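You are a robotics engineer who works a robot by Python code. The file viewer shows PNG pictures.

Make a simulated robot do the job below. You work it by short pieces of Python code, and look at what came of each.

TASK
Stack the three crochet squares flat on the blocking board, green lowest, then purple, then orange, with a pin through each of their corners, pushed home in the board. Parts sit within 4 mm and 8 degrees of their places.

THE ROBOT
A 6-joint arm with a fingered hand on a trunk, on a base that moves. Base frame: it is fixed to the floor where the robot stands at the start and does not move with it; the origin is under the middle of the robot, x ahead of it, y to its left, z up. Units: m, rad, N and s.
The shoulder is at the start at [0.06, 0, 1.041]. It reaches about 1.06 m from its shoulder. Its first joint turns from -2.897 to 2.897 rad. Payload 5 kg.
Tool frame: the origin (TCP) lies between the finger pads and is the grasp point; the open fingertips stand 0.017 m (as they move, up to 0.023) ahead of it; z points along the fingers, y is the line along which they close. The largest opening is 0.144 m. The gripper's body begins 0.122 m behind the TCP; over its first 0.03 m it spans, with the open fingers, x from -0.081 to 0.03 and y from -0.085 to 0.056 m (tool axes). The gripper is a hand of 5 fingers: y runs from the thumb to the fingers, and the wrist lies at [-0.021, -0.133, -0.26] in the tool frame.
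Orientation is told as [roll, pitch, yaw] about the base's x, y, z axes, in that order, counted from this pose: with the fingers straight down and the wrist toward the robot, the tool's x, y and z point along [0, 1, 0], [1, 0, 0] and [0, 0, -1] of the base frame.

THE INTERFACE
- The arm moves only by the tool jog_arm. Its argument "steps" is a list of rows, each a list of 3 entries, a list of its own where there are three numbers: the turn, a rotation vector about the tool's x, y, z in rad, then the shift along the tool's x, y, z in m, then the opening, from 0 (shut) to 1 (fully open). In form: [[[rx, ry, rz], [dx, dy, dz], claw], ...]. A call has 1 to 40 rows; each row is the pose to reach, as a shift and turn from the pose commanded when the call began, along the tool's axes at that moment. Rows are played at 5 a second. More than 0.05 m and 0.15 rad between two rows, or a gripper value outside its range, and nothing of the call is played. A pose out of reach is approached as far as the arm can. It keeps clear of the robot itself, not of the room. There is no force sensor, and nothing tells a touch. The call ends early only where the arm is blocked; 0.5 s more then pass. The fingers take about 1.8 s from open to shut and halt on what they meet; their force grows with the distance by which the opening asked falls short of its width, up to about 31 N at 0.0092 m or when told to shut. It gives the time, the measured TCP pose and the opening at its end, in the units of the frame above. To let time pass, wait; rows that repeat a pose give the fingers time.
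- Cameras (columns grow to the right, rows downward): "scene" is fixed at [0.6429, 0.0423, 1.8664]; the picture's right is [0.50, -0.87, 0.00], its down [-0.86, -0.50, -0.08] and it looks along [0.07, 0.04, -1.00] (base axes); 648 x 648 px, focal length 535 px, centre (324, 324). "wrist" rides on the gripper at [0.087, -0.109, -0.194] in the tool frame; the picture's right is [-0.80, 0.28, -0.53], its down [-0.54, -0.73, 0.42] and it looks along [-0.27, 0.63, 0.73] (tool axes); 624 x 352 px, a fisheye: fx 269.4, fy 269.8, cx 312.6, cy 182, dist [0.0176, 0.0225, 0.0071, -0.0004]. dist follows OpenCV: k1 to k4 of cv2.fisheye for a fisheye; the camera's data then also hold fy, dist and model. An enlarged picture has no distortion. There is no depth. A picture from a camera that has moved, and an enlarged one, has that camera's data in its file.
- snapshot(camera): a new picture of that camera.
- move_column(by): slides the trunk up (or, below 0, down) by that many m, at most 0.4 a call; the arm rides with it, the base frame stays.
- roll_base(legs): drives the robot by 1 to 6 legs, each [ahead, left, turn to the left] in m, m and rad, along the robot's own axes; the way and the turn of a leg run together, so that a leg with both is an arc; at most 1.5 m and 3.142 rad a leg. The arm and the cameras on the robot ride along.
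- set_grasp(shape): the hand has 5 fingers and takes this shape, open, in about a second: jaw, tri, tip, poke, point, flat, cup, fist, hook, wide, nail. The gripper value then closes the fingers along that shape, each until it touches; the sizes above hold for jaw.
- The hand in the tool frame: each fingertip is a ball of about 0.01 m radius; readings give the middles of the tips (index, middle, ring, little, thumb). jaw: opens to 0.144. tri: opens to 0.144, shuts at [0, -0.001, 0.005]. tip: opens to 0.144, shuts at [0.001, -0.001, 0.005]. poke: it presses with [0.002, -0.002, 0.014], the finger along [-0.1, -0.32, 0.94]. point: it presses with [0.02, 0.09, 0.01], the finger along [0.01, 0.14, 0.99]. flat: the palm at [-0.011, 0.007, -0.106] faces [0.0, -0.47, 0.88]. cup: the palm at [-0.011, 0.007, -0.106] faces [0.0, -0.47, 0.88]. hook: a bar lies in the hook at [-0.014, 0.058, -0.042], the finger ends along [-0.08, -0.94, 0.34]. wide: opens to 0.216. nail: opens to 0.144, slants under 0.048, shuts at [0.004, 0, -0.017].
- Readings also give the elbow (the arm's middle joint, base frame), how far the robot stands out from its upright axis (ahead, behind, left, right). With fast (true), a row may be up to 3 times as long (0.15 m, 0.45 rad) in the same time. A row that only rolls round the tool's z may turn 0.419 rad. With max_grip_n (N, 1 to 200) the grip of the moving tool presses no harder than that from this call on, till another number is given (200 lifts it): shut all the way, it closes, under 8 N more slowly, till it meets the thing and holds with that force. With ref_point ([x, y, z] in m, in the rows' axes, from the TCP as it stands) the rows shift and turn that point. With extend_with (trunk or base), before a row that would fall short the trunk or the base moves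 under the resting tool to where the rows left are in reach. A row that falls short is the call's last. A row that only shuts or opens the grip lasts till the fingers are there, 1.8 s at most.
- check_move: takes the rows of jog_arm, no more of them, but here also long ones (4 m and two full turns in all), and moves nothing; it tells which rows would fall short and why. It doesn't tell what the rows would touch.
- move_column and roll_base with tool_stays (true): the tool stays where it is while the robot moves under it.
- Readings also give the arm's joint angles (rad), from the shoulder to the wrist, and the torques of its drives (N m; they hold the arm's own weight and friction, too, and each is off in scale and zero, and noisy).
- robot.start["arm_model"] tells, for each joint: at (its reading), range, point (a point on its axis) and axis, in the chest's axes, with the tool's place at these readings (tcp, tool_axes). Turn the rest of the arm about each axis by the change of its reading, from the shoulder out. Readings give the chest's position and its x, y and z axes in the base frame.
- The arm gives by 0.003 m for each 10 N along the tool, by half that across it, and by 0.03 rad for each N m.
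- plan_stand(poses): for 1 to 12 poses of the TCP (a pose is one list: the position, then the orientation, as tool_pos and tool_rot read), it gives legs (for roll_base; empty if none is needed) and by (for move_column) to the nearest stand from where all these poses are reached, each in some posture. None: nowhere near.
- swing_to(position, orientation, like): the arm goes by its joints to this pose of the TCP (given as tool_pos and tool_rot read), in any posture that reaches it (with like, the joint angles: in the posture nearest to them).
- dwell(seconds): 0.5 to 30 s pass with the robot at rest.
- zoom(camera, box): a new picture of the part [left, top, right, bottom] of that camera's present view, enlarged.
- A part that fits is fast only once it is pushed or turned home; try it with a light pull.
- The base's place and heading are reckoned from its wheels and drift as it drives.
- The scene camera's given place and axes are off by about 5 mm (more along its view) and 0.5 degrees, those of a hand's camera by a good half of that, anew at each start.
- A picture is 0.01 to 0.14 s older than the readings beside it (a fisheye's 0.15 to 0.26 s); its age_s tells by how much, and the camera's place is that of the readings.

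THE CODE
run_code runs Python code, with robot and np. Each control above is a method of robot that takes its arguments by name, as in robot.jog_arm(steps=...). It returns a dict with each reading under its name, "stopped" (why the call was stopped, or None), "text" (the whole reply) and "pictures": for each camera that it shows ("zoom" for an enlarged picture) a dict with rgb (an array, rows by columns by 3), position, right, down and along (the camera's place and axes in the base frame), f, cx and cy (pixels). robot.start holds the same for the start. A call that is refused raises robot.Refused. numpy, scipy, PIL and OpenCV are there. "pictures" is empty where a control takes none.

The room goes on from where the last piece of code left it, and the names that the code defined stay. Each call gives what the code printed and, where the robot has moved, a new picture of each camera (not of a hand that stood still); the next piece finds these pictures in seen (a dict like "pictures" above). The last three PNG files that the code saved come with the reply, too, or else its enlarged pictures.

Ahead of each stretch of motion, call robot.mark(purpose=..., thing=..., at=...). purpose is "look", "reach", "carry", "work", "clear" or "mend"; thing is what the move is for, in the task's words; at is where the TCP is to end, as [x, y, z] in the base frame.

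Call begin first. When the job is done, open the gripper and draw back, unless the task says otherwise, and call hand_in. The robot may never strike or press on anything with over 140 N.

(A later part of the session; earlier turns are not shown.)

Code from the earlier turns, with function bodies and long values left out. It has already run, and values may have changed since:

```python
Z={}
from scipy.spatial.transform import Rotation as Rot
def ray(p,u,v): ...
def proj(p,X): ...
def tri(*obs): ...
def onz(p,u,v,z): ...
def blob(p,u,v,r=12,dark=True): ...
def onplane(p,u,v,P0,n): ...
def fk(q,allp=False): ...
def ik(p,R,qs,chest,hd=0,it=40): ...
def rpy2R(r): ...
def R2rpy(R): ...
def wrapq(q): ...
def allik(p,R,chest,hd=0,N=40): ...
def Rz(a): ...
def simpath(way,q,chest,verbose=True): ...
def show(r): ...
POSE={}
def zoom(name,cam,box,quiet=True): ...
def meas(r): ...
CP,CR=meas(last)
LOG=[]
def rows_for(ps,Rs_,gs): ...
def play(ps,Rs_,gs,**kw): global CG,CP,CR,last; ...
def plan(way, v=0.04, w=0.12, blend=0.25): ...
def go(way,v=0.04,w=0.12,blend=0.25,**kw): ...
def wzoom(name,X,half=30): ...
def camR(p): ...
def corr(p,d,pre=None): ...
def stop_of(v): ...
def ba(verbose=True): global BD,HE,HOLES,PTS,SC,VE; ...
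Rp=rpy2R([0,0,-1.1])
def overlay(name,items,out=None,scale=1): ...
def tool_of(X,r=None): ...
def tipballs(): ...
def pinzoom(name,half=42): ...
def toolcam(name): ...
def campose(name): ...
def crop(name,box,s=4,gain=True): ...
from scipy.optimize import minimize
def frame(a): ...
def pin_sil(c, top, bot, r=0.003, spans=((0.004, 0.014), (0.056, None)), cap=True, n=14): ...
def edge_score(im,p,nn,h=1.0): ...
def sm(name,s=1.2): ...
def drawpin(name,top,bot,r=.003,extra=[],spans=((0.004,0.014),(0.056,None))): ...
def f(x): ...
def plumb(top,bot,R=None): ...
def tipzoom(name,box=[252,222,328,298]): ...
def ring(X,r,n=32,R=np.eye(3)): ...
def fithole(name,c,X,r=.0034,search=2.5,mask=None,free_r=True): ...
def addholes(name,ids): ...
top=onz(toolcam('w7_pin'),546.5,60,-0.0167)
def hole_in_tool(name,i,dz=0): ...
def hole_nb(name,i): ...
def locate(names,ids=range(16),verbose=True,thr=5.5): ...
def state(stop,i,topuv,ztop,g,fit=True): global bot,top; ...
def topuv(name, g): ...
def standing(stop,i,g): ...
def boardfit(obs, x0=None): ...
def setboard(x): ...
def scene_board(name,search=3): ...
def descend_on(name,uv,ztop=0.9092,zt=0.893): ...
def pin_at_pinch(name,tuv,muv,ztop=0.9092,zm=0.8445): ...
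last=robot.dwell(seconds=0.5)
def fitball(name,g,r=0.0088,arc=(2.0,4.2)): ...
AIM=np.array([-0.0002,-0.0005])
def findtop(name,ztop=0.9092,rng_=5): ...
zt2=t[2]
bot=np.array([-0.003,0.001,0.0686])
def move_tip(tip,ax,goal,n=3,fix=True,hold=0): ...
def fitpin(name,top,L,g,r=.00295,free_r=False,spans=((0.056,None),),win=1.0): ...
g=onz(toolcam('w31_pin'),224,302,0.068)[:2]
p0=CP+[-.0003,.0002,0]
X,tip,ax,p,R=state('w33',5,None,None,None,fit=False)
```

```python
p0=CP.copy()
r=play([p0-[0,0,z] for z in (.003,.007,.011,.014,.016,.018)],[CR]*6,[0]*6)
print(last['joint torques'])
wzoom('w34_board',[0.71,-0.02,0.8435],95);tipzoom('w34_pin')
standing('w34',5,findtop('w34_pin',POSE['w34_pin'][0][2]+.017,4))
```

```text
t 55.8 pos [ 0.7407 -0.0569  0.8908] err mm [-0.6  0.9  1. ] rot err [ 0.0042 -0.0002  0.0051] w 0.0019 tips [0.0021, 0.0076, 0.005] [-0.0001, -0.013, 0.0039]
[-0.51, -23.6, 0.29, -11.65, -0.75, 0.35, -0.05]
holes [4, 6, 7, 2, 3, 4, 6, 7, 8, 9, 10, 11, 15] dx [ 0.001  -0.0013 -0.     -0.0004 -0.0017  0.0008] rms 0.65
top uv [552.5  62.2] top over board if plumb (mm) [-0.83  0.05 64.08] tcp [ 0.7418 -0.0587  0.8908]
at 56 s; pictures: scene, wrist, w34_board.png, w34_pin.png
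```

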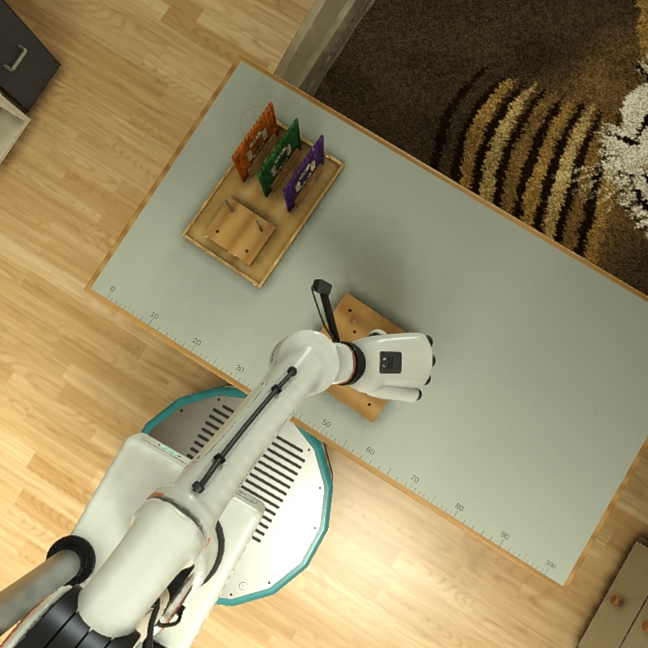

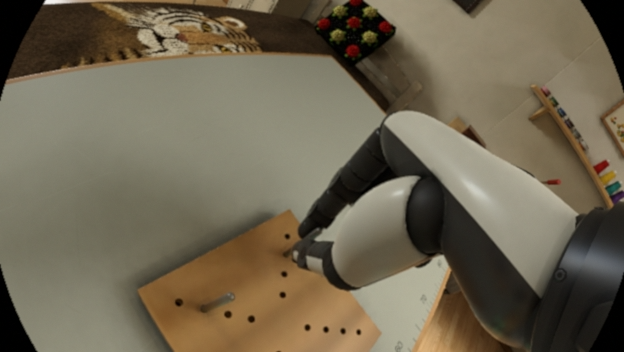

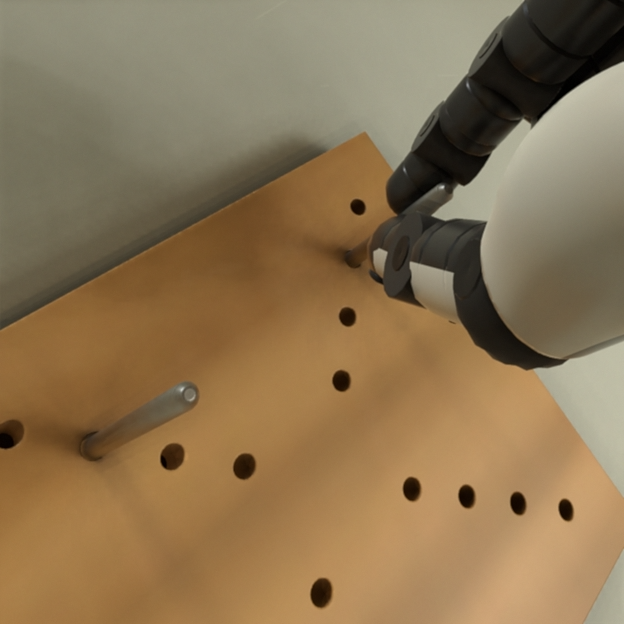

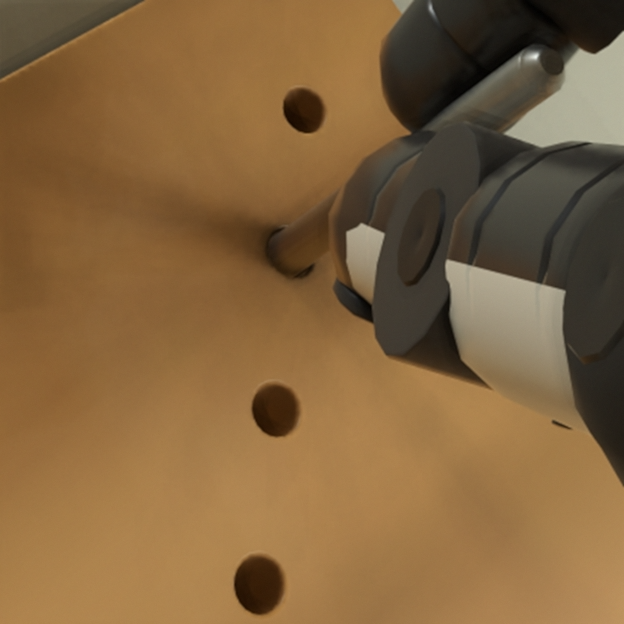

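```python
zoom('s34','scene',[180,180,290,290])
overlay('s34',[('ring',PTS[k+'t'],.0016,(255,0,0)) for k in 'AC']+[('ring',PTS[k+'b'],.0035,(255,0,0)) for k in 'ABCD'],scale=2)
```

```text
at 56 s; pictures: s34.png, s34_o.png
```

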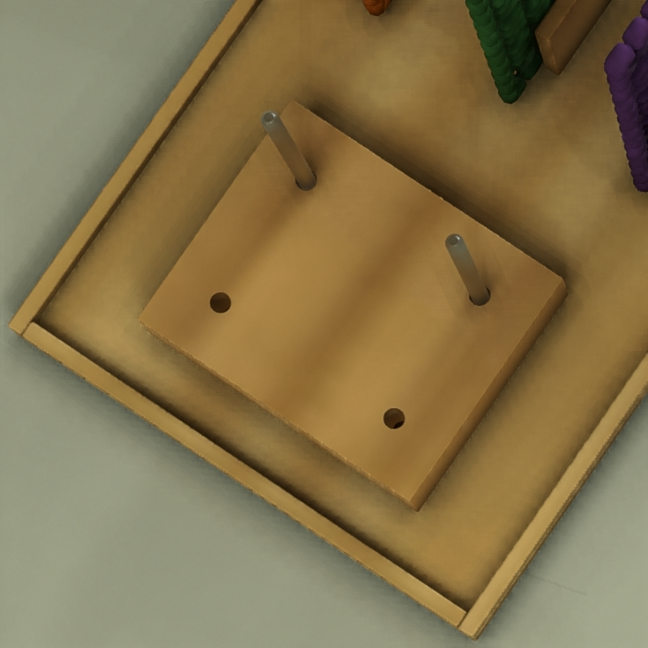

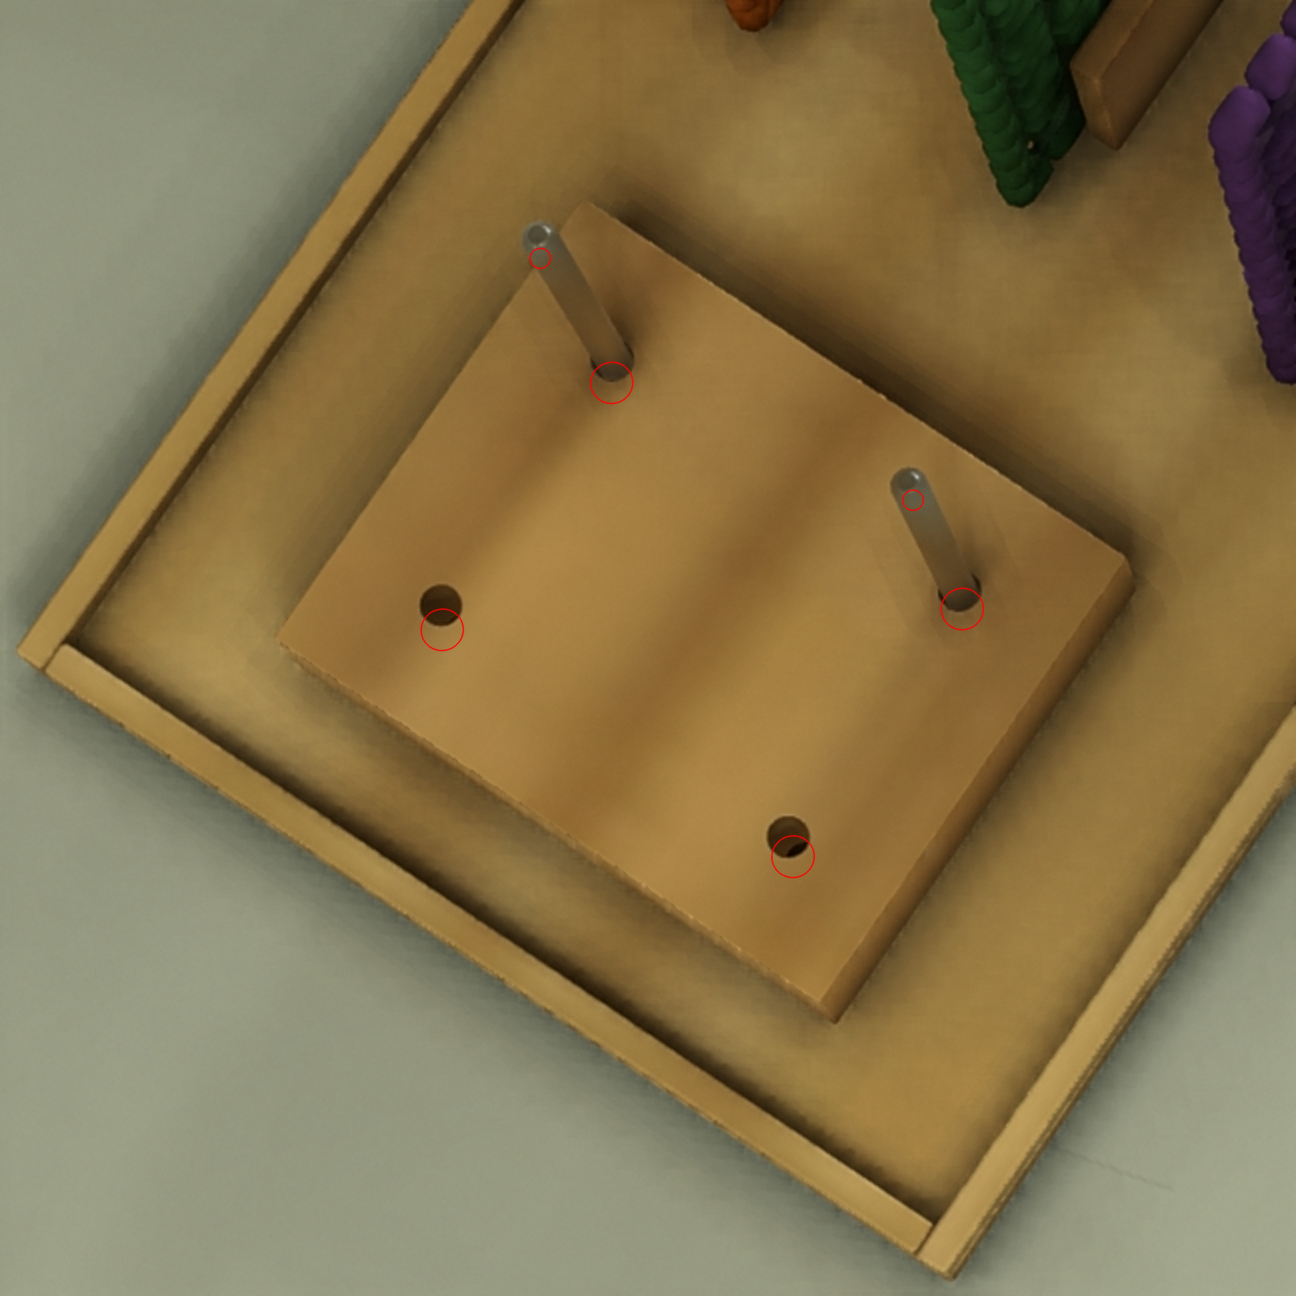

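```python
c=corr(Z['s34'],SC)
PTS['Ct']=onz(c,453.7,240.7,0.9090);PTS['At']=onz(c,269,117.7,0.9092);print(PTS['Ct'],PTS['At'])
robot.mark(purpose='clear',thing='second pin',at=[0.741,-0.0585,0.945])
p0=CP.copy()
r=play([p0+[0,0,.002],p0+[0,0,.002]],[CR]*2,[0,0.16])
C=PTS['Ct'];goal=np.r_[C[:2]+[0.0005,0.0015],0.894]
robot.mark(purpose='reach',thing='third pin',at=goal.tolist())
ps,Rs_,gs=plan([(CP+[0,0,.055],CR,0.16),([.78,.12,.975],Rp,.16),(np.r_[goal[:2],0.965],Rp,.16),(np.r_[goal[:2],0.925],Rp,.16)],v=0.035)
ps+=[goal+[0,0,z] for z in (.019,.009,.003,0,0,0)];Rs_+=[Rp]*6;gs+=[.16]*6
print(np.array(ps).round(3))
r=play(ps,Rs_,gs)
tipzoom('w35_pin');x=scene_board('s35')
```

```text
[0.8166 0.2834 0.909 ] [0.8221 0.3534 0.9092]
t 57.4 pos [ 0.7403 -0.0573  0.8906] err mm [-1.   0.5 -1.2] rot err [ 0.0042 -0.0002  0.0031] w 0.0239 tips [0.0012, 0.0221, 0.0064] [-0.0005, -0.0228, 0.0043]
[[ 0.741 -0.058  0.909]
 [ 0.743 -0.05   0.937]
 [ 0.748 -0.027  0.951]
 [ 0.755  0.006  0.957]
 [ 0.762  0.039  0.962]
 [ 0.77   0.072  0.967]
 [ 0.777  0.106  0.972]
 [ 0.784  0.139  0.973]
 [ 0.792  0.173  0.972]
 [ 0.799  0.206  0.97 ]
 [ 0.807  0.24   0.968]
 [ 0.813  0.269  0.961]
 [ 0.817  0.285  0.942]
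 [ 0.817  0.285  0.925]
 [ 0.817  0.285  0.913]
 [ 0.817  0.285  0.903]
 [ 0.817  0.285  0.897]
 [ 0.817  0.285  0.894]
 [ 0.817  0.285  0.894]
 [ 0.817  0.285  0.894]]
t 62.2 pos [0.816 0.286 0.894] err mm [-1.1  1.1  0. ] rot err [ 0.0005 -0.0031  0.005 ] w 0.0239 tips [0.0012, 0.0221, 0.0064] [-0.0005, -0.0228, 0.0043]
[0, 2, 3, 4, 6, 7, 8, 9, 10, 11, 12, 13, 14, 15]
board [ 0.6949 -0.005  -0.0739] rms 0.13 14
at 62 s; pictures: scene, wrist, w35_pin.png, s35.png
```

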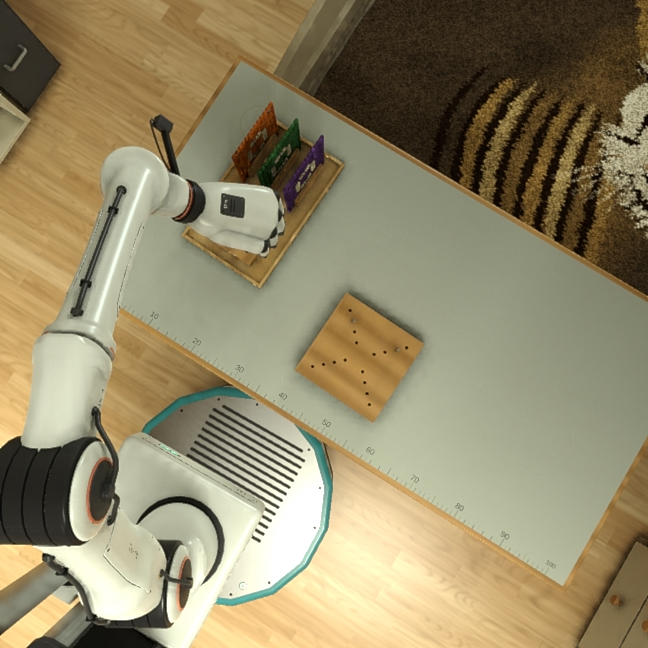

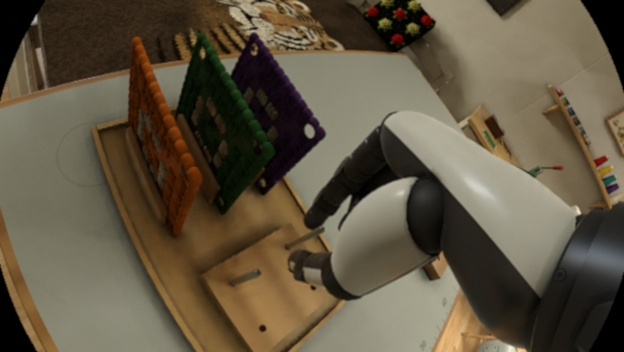

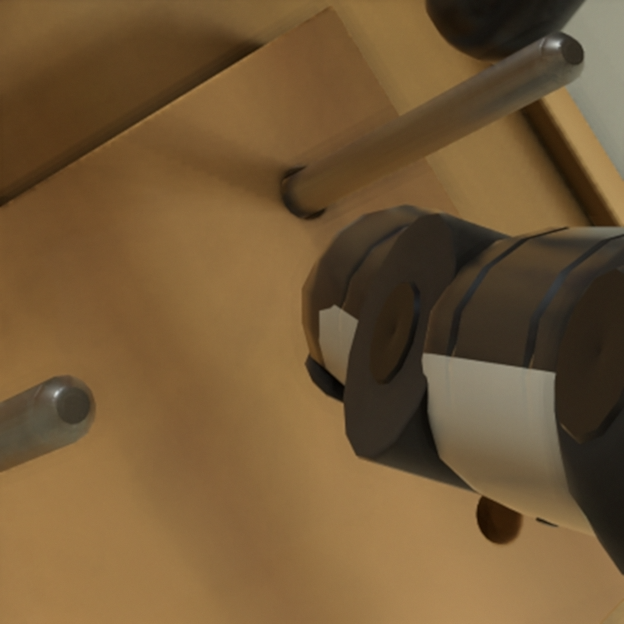

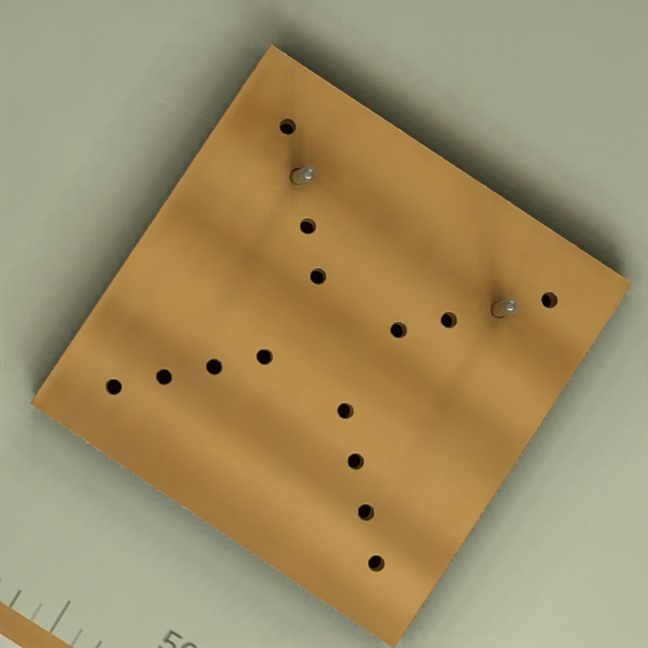

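```python
print('pin2 top',(onz(corr(Z['s35'],SC),511,305.5,BD[2]+.0663)-PTS['h5'])*1e3)
t,m,x=pin_at_pinch('w35_pin',(571,51),(305,193))
d=CR@np.r_[x[:2]-AIM,0];p0=CP.copy();print(d)
r=play([p0+d*.8]*5,[CR]*5,[0.16]*5)
tipzoom('w36_pin')
def findmouth(name,g,zm=0.8445):
    p=(campose(name)[0]+POSE[name][0])/2;c=toolcam(name);im=sm(name,1.0);z=p[2]-zm
    th=np.linspace(0,2*np.pi,48,endpoint=False);dirn=np.stack([np.cos(th),np.sin(th)],1)@np.array([.62,-.78]);mk=dirn>-0.25
    def f(x):
        Y=np.r_[x*1e-3,z];pp=proj(c,ring(Y,.0035,48))[mk];q=proj(c,ring(Y,.0036,48))[mk]-pp
        return -edge_score(im,pp,q/np.linalg.norm(q,axis=1)[:,None]).mean()
    gg=np.arange(-3,3.01,.2)
    best=min((np.array(g[:2])*1e3+[a,b] for a in gg for b in gg),key=f)
    return proj(c,np.r_[best*1e-3,z])[0]
uv=findtop('w36_pin');mu=findmouth('w36_pin',(0,0));print(uv,mu)
t,m,x=pin_at_pinch('w36_pin',uv,mu)
```

```text
pin2 top [-2.4672  3.0291 66.3   ]
tcp z 0.8936 top [-0.0029  0.0041 -0.0156] mouth [-0.0025  0.0035  0.0491] pinch [-0.0028  0.0039  0.003 ]
[-0.0003 -0.0051  0.    ]
t 63.3 pos [0.816  0.2809 0.8931] err mm [-0.9  0.1 -0.9] rot err [ 0.0005 -0.0031  0.005 ] w 0.0239 tips [0.0012, 0.0221, 0.0064] [-0.0005, -0.0228, 0.0043]
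[537.0287  74.6231] [273.3718 216.38  ]
tcp z 0.8936 top [ 0.0006 -0.001  -0.0156] mouth [ 0.0006 -0.0018  0.0491] pinch [ 0.0006 -0.0012  0.003 ]
at 63 s; pictures: scene, wrist, w36_pin.png
```

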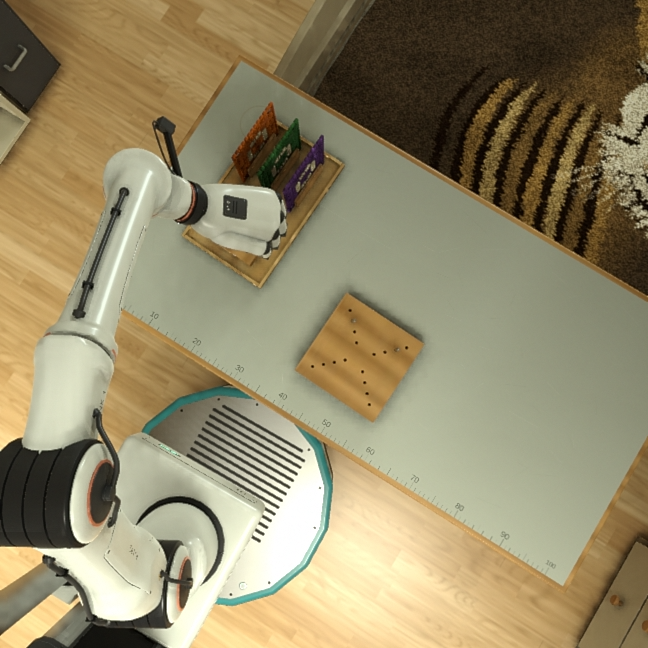

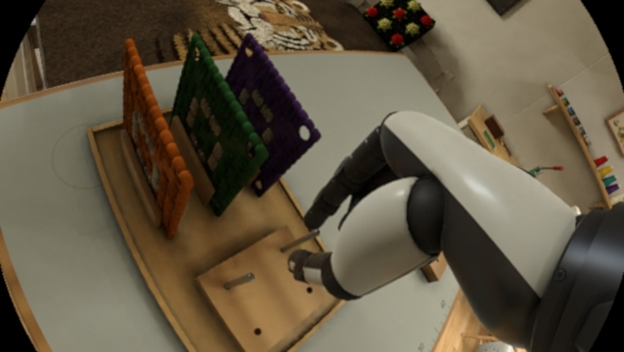

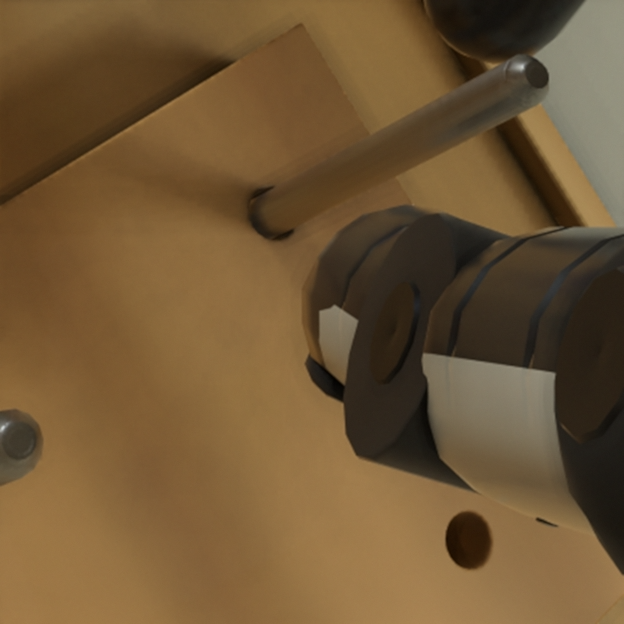

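```python
r=play([CP]*2,[CR]*2,[0,0],max_grip_n=7)
tipzoom('w37_pin')
uv=findtop('w37_pin');mu=findmouth('w37_pin',(0,0));print(uv,mu)
t,m,x=pin_at_pinch('w37_pin',uv,mu);zt3=t[2]
```

```text
t 65.2 pos [0.8159 0.2807 0.8932] err mm [-1.  -0.1 -0.8] rot err [ 0.0005 -0.0031  0.005 ] w 0.0001 tips [0.0022, 0.0047, 0.0036] [-0.0006, -0.0091, 0.0025]
[555.8518 104.6581] [259.6402 205.5148]
tcp z 0.8937 top [-0.0028 -0.0031 -0.0155] mouth [ 0.003  -0.0014  0.0492] pinch [-0.0011 -0.0026  0.003 ]
at 65 s; pictures: scene, wrist, w37_pin.png
```

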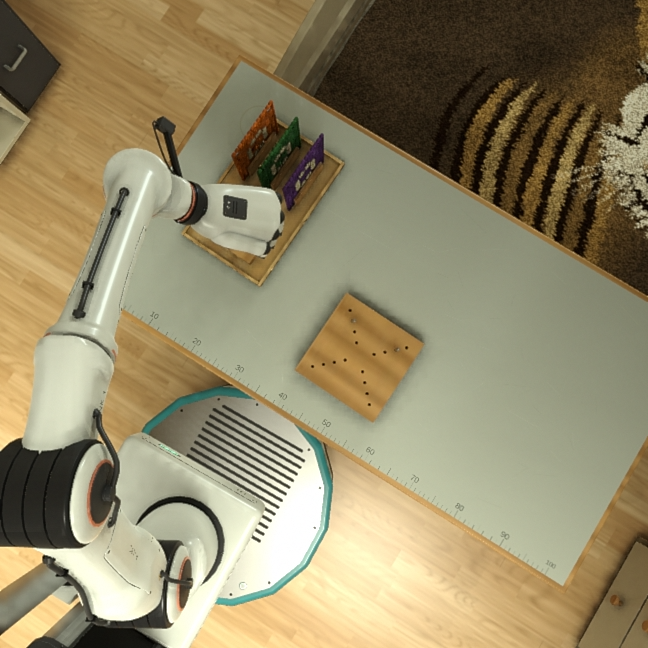

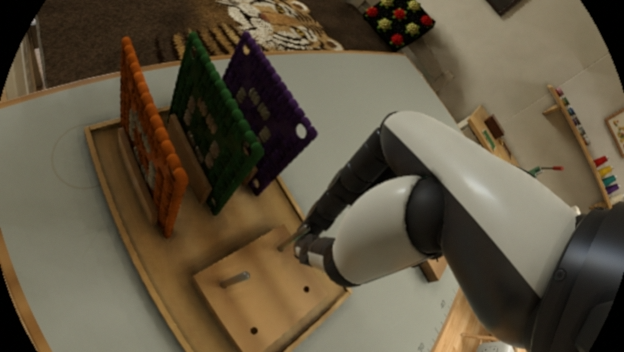

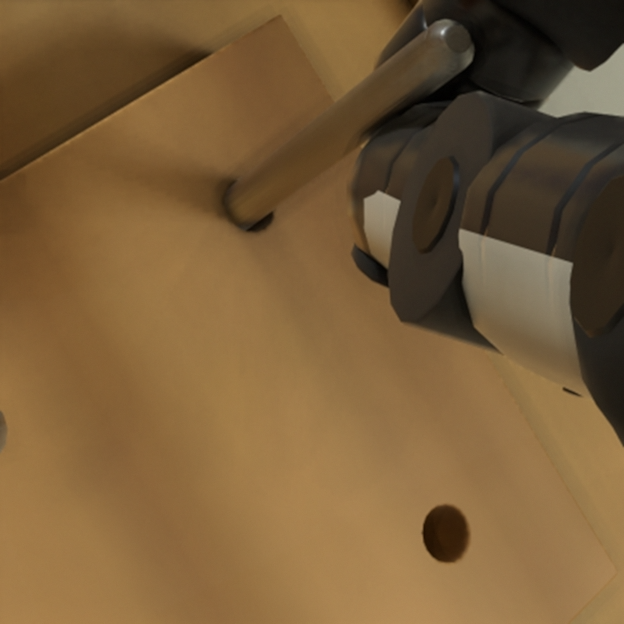

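```python
t,m,x=pin_at_pinch('w37_pin',(455,38),(248,205))
AIM=np.array([-0.0019,-0.0005])
robot.mark(purpose='mend',thing='third pin',at=(CP+CR@np.r_[x[:2]-AIM,0]).tolist())
d=CR@np.r_[x[:2]-AIM,0]*0.93;p0=CP.copy();print(d)
r=play([p0,p0+d*.5]+[p0+d]*5,[CR]*7,[0.13]*7)
tipzoom('w38_pin')
uv=findtop('w38_pin');mu=findmouth('w38_pin',(-.005,0));print(uv,mu)
t,m,x=pin_at_pinch('w38_pin',uv,mu)
```

```text
tcp z 0.8937 top [ 0.0111 -0.0025 -0.0155] mouth [ 0.0046 -0.0022  0.0492] pinch [ 0.0092 -0.0024  0.003 ]
[0.0084 0.0063 0.    ]
t 67.4 pos [0.8243 0.2864 0.8925] err mm [-1.  -0.6 -1.5] rot err [ 0.0013 -0.0004  0.003 ] w 0.0189 tips [0.001, 0.0184, 0.0063] [0.0002, -0.021, 0.004]
[555.123   68.9454] [314.1202 229.3607]
tcp z 0.8925 top [-0.0007  0.0002 -0.0167] mouth [-0.0052 -0.001   0.048 ] pinch [-0.0021 -0.0002  0.003 ]
at 67 s; pictures: scene, wrist, w38_pin.png
```

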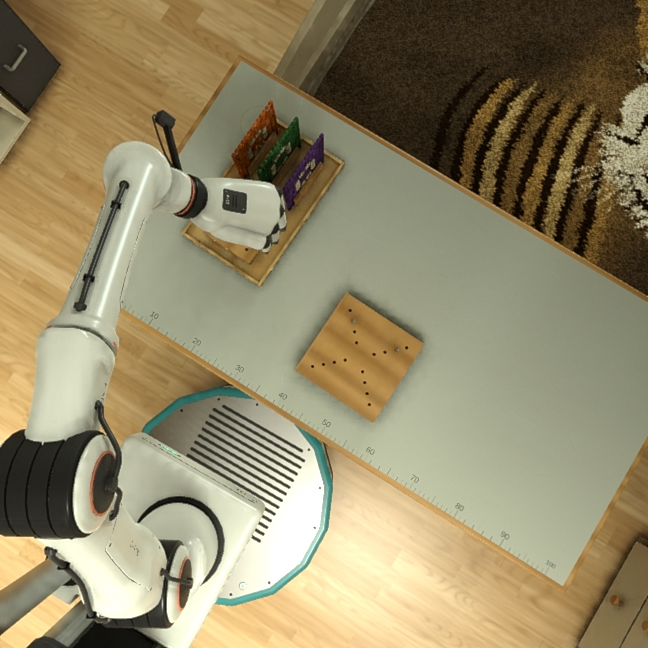

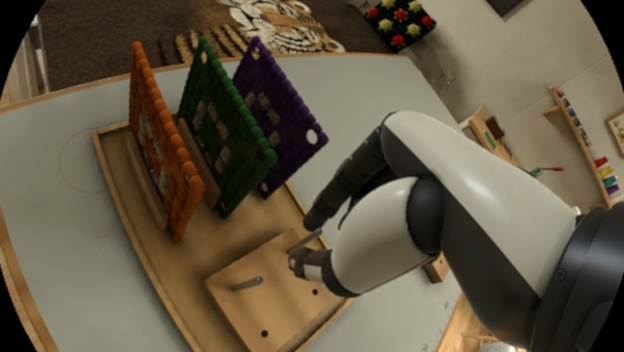

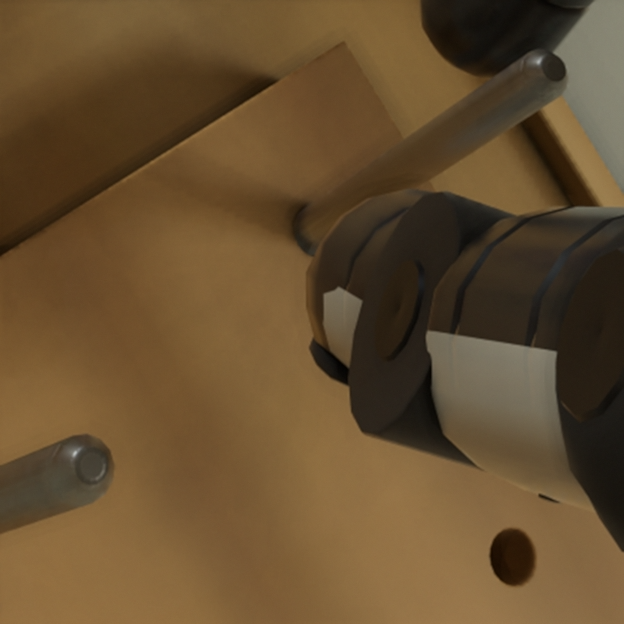

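```python
robot.mark(purpose='reach',thing='third pin',at=last['tool_pos'])
r=play([CP]*2,[CR]*2,[0,0],max_grip_n=7)
tipzoom('w39_pin')
uv=findtop('w39_pin');mu=findmouth('w39_pin',(-.005,0));print(uv,mu)
t,m,x=pin_at_pinch('w39_pin',uv,mu);zt3=t[2]
```

```text
t 69.1 pos [0.8242 0.2864 0.8924] err mm [-1.1 -0.6 -1.6] rot err [-0.0004 -0.0013  0.003 ] w 0.0029 tips [0.0023, 0.0098, 0.0059] [0.0, -0.0124, 0.0039]
[558.8282  68.973 ] [316.3329 231.8918]
tcp z 0.8924 top [-0.001   0.0005 -0.0168] mouth [-0.0056 -0.0012  0.0479] pinch [-0.0024 -0.      0.003 ]
at 69 s; pictures: scene, wrist, w39_pin.png
```

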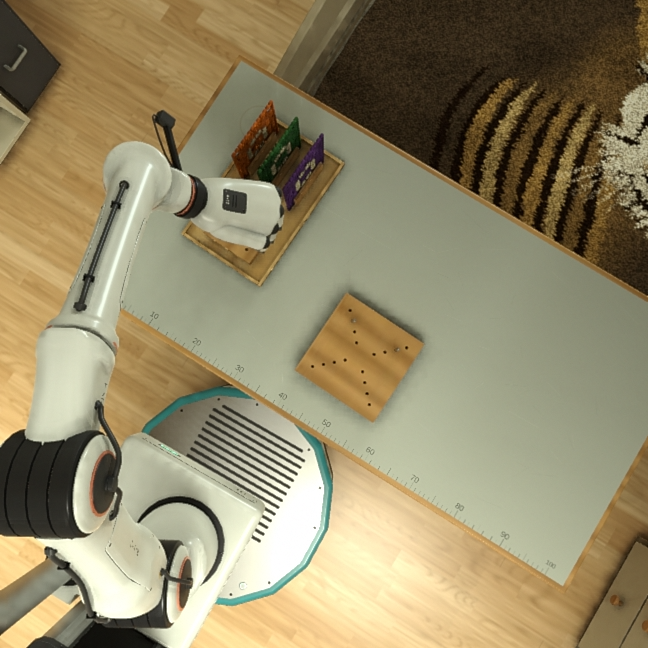

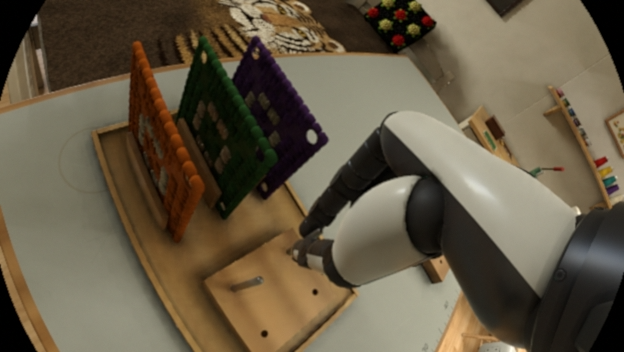

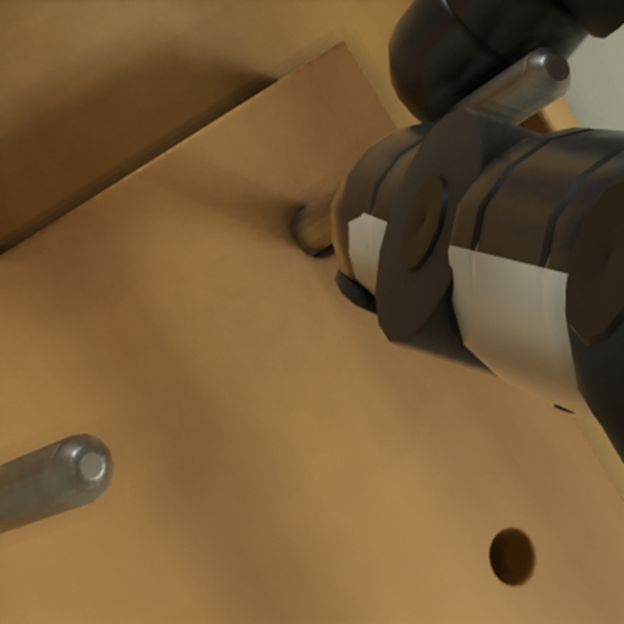

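```python
H=PTS['h13'];top=np.array([-0.0008,0.002,zt3]);bot=np.array([-0.007,-0.007,0.067]);Ri=plumb(top,bot)
tgt=H+[0,0,0.016]-Ri@bot;p0=CP.copy()
robot.mark(purpose='carry',thing='third pin',at=(tgt-[0,0,.035]).tolist())
up=CR@((t-m)/np.linalg.norm(t-m))
ps,Rs_,gs=plan([(p0+up*.06,CR,0),(tgt+[.015,.03,.03],Ri,0),(tgt,Ri,0)],v=0.03)
ps=[p0+up*.004]+ps+[ps[-1]];Rs_=[CR]+Rs_+[Rs_[-1]];gs=[0]+gs+[0]
chest=np.array(last['chest position'])
for i in (13,9):print(ik(PTS[f'h{i}']+[0,0,.05],Ri,last['joint angles'],chest))
print(robot.check_move(steps=rows_for(ps,Rs_,gs))['text'])
r=play(ps,Rs_,gs)
wzoom('w40_board',[0.69,0.02,0.8435],100);tipzoom('w40_pin')
```

```text
(array([-0.1702, -0.1358,  0.    ,  2.4908, -1.3338,  0.9352,  1.8485]), np.float64(2.31608979021606e-08), np.float64(0.09691832470741636))
(array([ 0.1582, -0.1592,  0.    ,  2.5133, -1.3795,  0.6854,  1.7686]), np.float64(5.883644700072446e-06), np.float64(0.07058647132243812))
every row is in reach
fingertips at the last pose, as now bent (base frame): [[0.657, 0.041, 0.922], [0.628, 0.053, 1.002], [0.604, 0.047, 1.011], [0.589, 0.041, 1.018], [0.645, 0.06, 0.921]]
t 73.4 pos [0.6514 0.0485 0.9278] err mm [ 0.9 -1.1  1.1] rot err [0.0016 0.0029 0.0048] w 0.0012 tips [0.0023, 0.0098, 0.0059] [0.0, -0.0124, 0.0039]
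at 73 s; pictures: scene, wrist, w40_board.png, w40_pin.png
```

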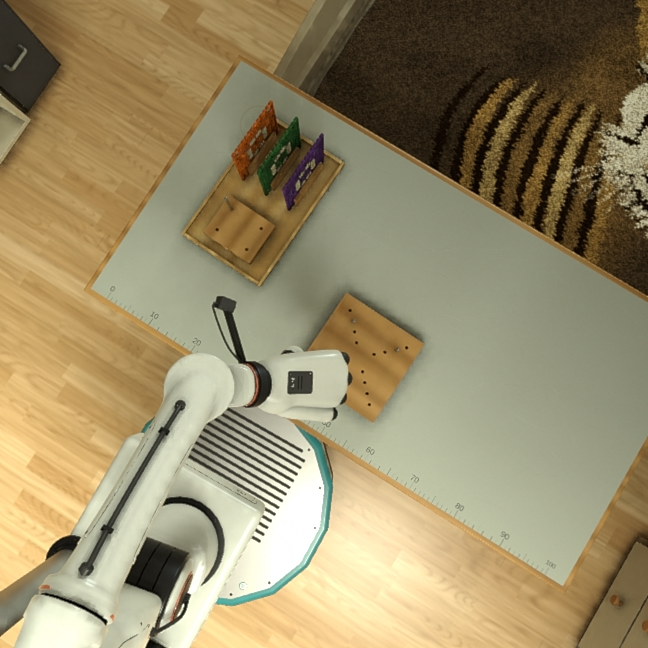

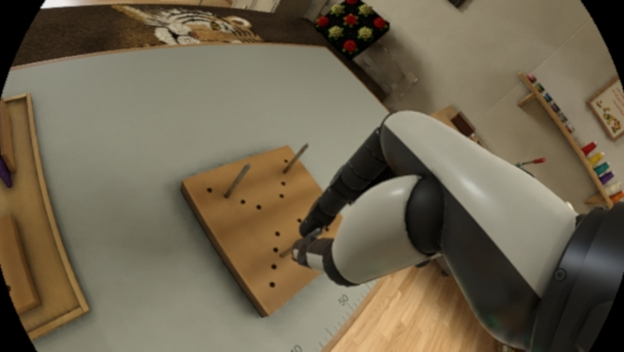

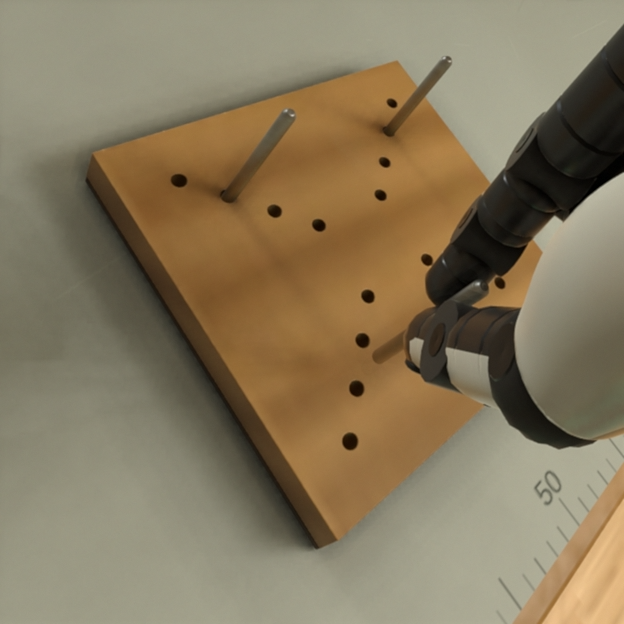

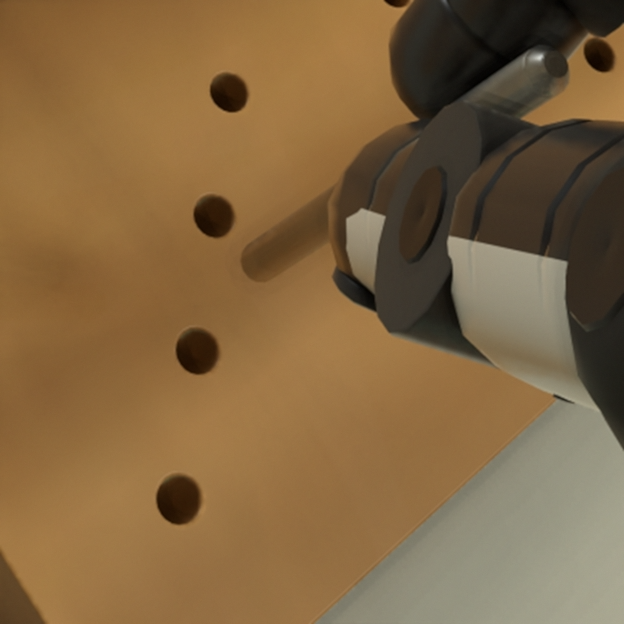

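```python
def look(n,C=[0.69,0.02,0.8435],half=100):
    wzoom(f'w{n}_board',C,half);tipzoom(f'w{n}_pin')
g=onz(toolcam('w40_pin'),256,265,0.0676)[:2];print(g)
X,tip,ax,p,R=state('w40',13,topuv('w40_pin',(555,65)),zt3,g)
print('at pinch',top+(bot-top)*(0.004-top[2])/(bot[2]-top[2]))
r=move_tip(tip,ax,X+[0,0,0.0045],5,hold=2)
look(41)
X,tip,ax,p,R=state('w41',13,None,None,None,fit=False)
drawpin('w41_pin',top,bot,.00295,[(ring(X,.0033)-p)@R])
```

```text
[-0.0063 -0.0011]
r 2.964 holes [12, 13, 14, 15, 0, 2, 3, 12, 13, 14, 15] dx [-0.     -0.0004  0.0004  0.0008 -0.0001  0.0007] rms 0.68
top [-0.0007  0.0008 -0.0168] bot [-0.0062 -0.0011  0.0677] tip-hole mm [ 4.33 -6.22 16.82] axis [ 0.0443 -0.0697 -0.9966] pose [0.6514 0.0482 0.9276]
at pinch [-0.002   0.0003  0.004 ]
t 74.9 pos [0.6482 0.0504 0.9139] err mm [-0.9 -0.7 -0.8] rot err [-0.0048 -0.0005  0.0014] w 0.0012 tips [0.0023, 0.0098, 0.0059] [0.0, -0.0124, 0.0039]
holes [12, 14, 0, 2, 3, 7, 12, 13, 14, 15] dx [ 0.0008 -0.0003  0.0004  0.0011 -0.0003  0.0018] rms 0.61
top [-0.0007  0.0008 -0.0168] bot [-0.0062 -0.0011  0.0677] tip-hole mm [-1.22 -0.51  3.18] axis [ 0.0027 -0.0055 -1.    ] pose [0.6487 0.0496 0.9142]
at 75 s; pictures: scene, wrist, w41_board.png, w41_pin.png, w41_pin_o.png
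```

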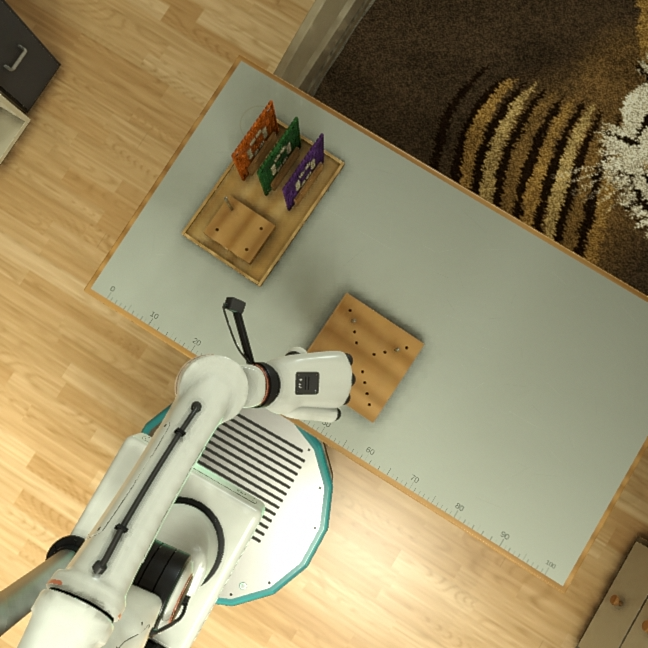

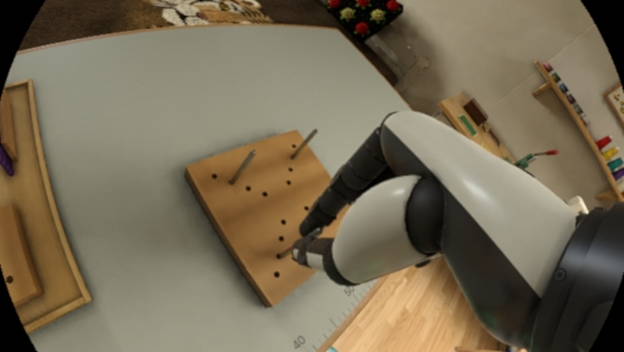

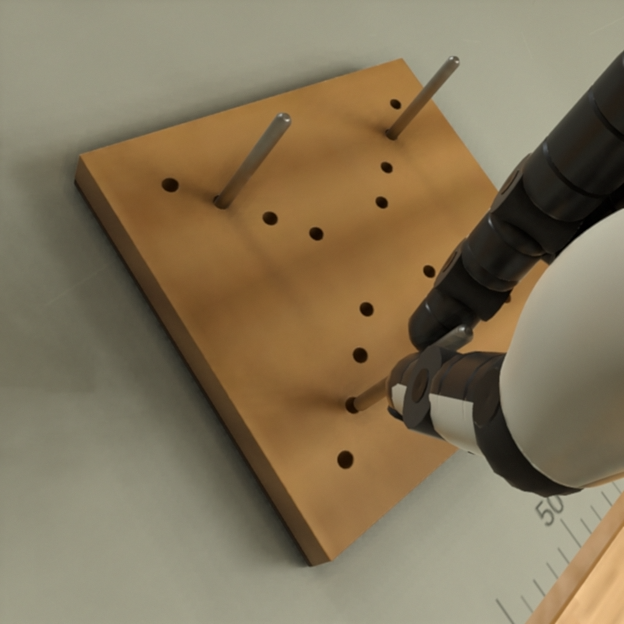

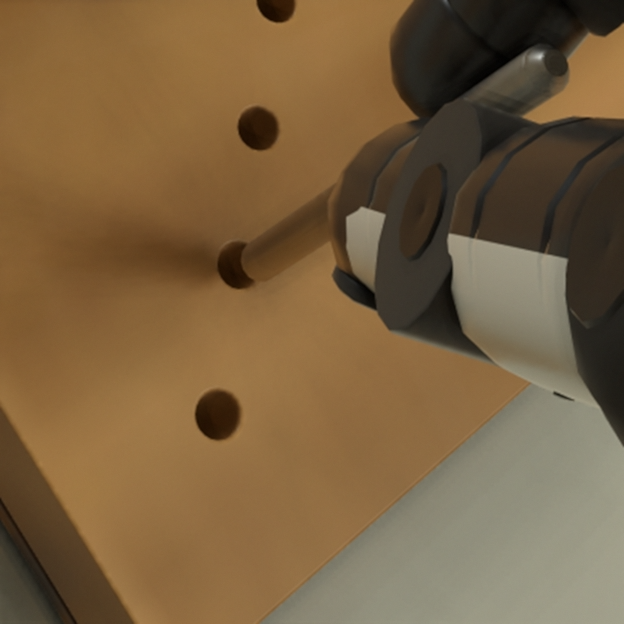

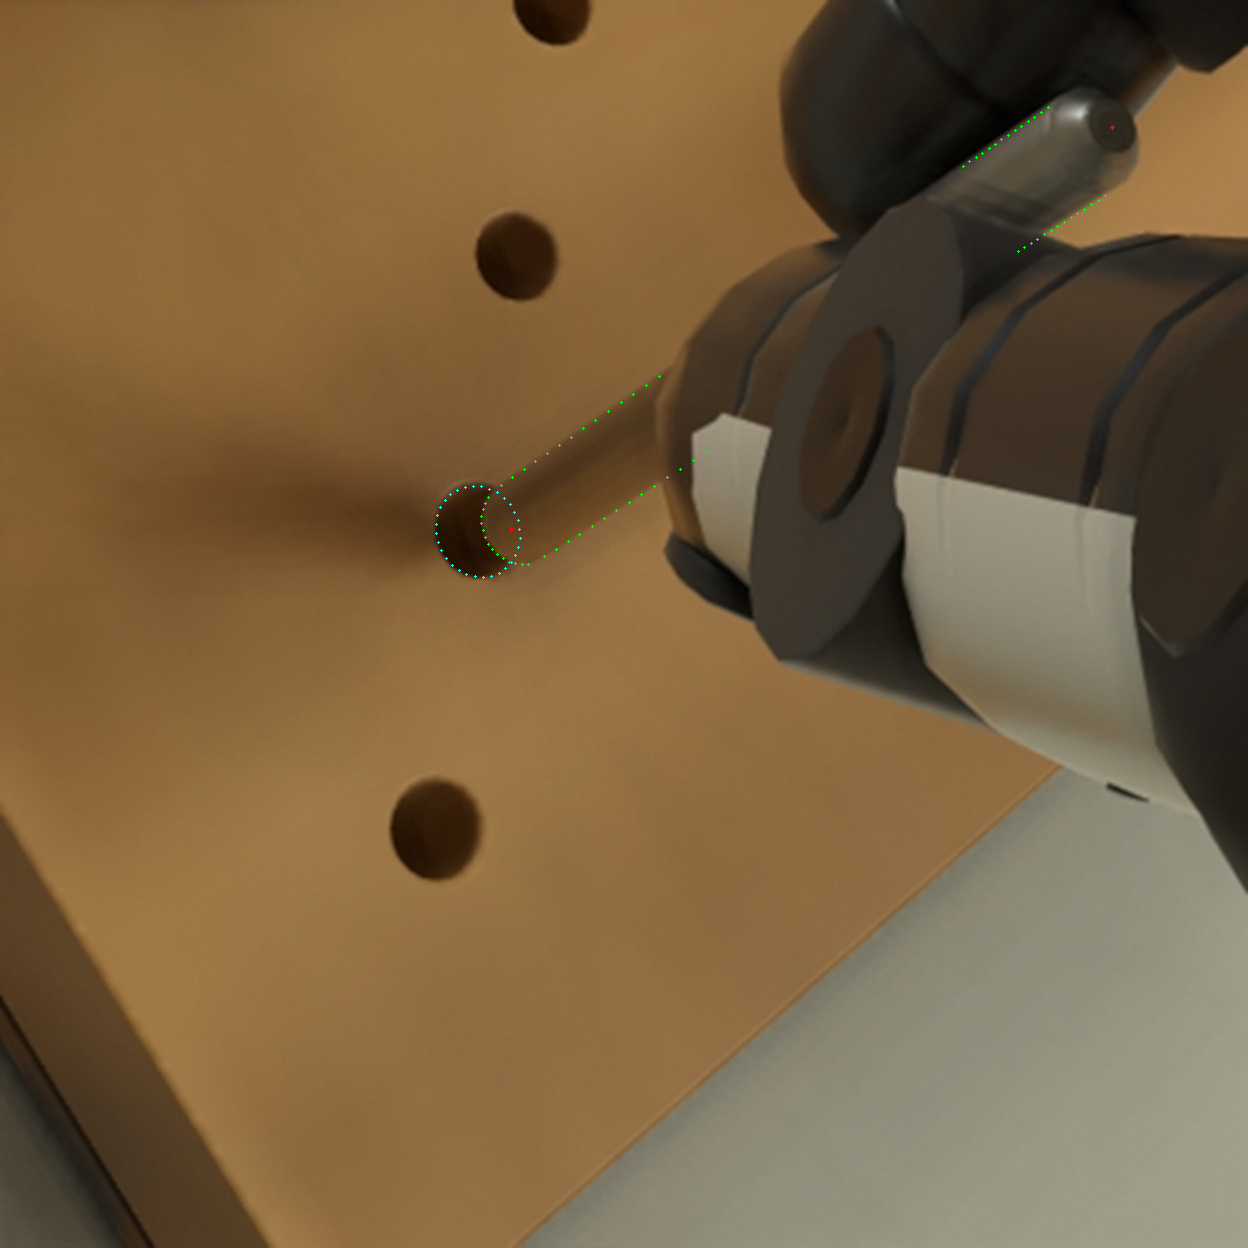

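```python
robot.mark(purpose='work',thing='third pin',at=[0.65,0.05,0.893])
p0=CP+np.r_[(X-tip)[:2]*.8,0]
r=play([p0-[0,0,z] for z in (.0005,.002,.004,.007)],[CR]*4,[0]*4)
look(42)
X,tip,ax,p,R=state('w42',13,None,None,None,fit=False)
drawpin('w42_pin',top,bot,.00295,[(ring(X,.0033)-p)@R]);print(last['joint torques'],LOG[-2]['joint torques'])
```

```text
t 76.0 pos [0.6486 0.0502 0.9065] err mm [-1.5 -1.3 -1.2] rot err [-0.0048 -0.0005  0.0014] w 0.0012 tips [0.0023, 0.0098, 0.0059] [0.0, -0.0124, 0.0039]
holes [12, 14, 0, 2, 12, 14, 15] dx [ 0.001  -0.0012  0.0031  0.0004 -0.0006  0.001 ] rms 0.62
top [-0.0007  0.0008 -0.0168] bot [-0.0062 -0.0011  0.0677] tip-hole mm [ 0.09 -0.94 -2.33] axis [ 0.0025 -0.0063 -1.    ] pose [0.65   0.0492 0.9087]
[0.04, -17.51, 0.62, -13.91, -1.14, -0.06, -0.02] [-0.5, -16.87, 0.49, -14.15, -1.16, 0.03, 0.07]
at 76 s; pictures: scene, wrist, w42_board.png, w42_pin.png, w42_pin_o.png
```

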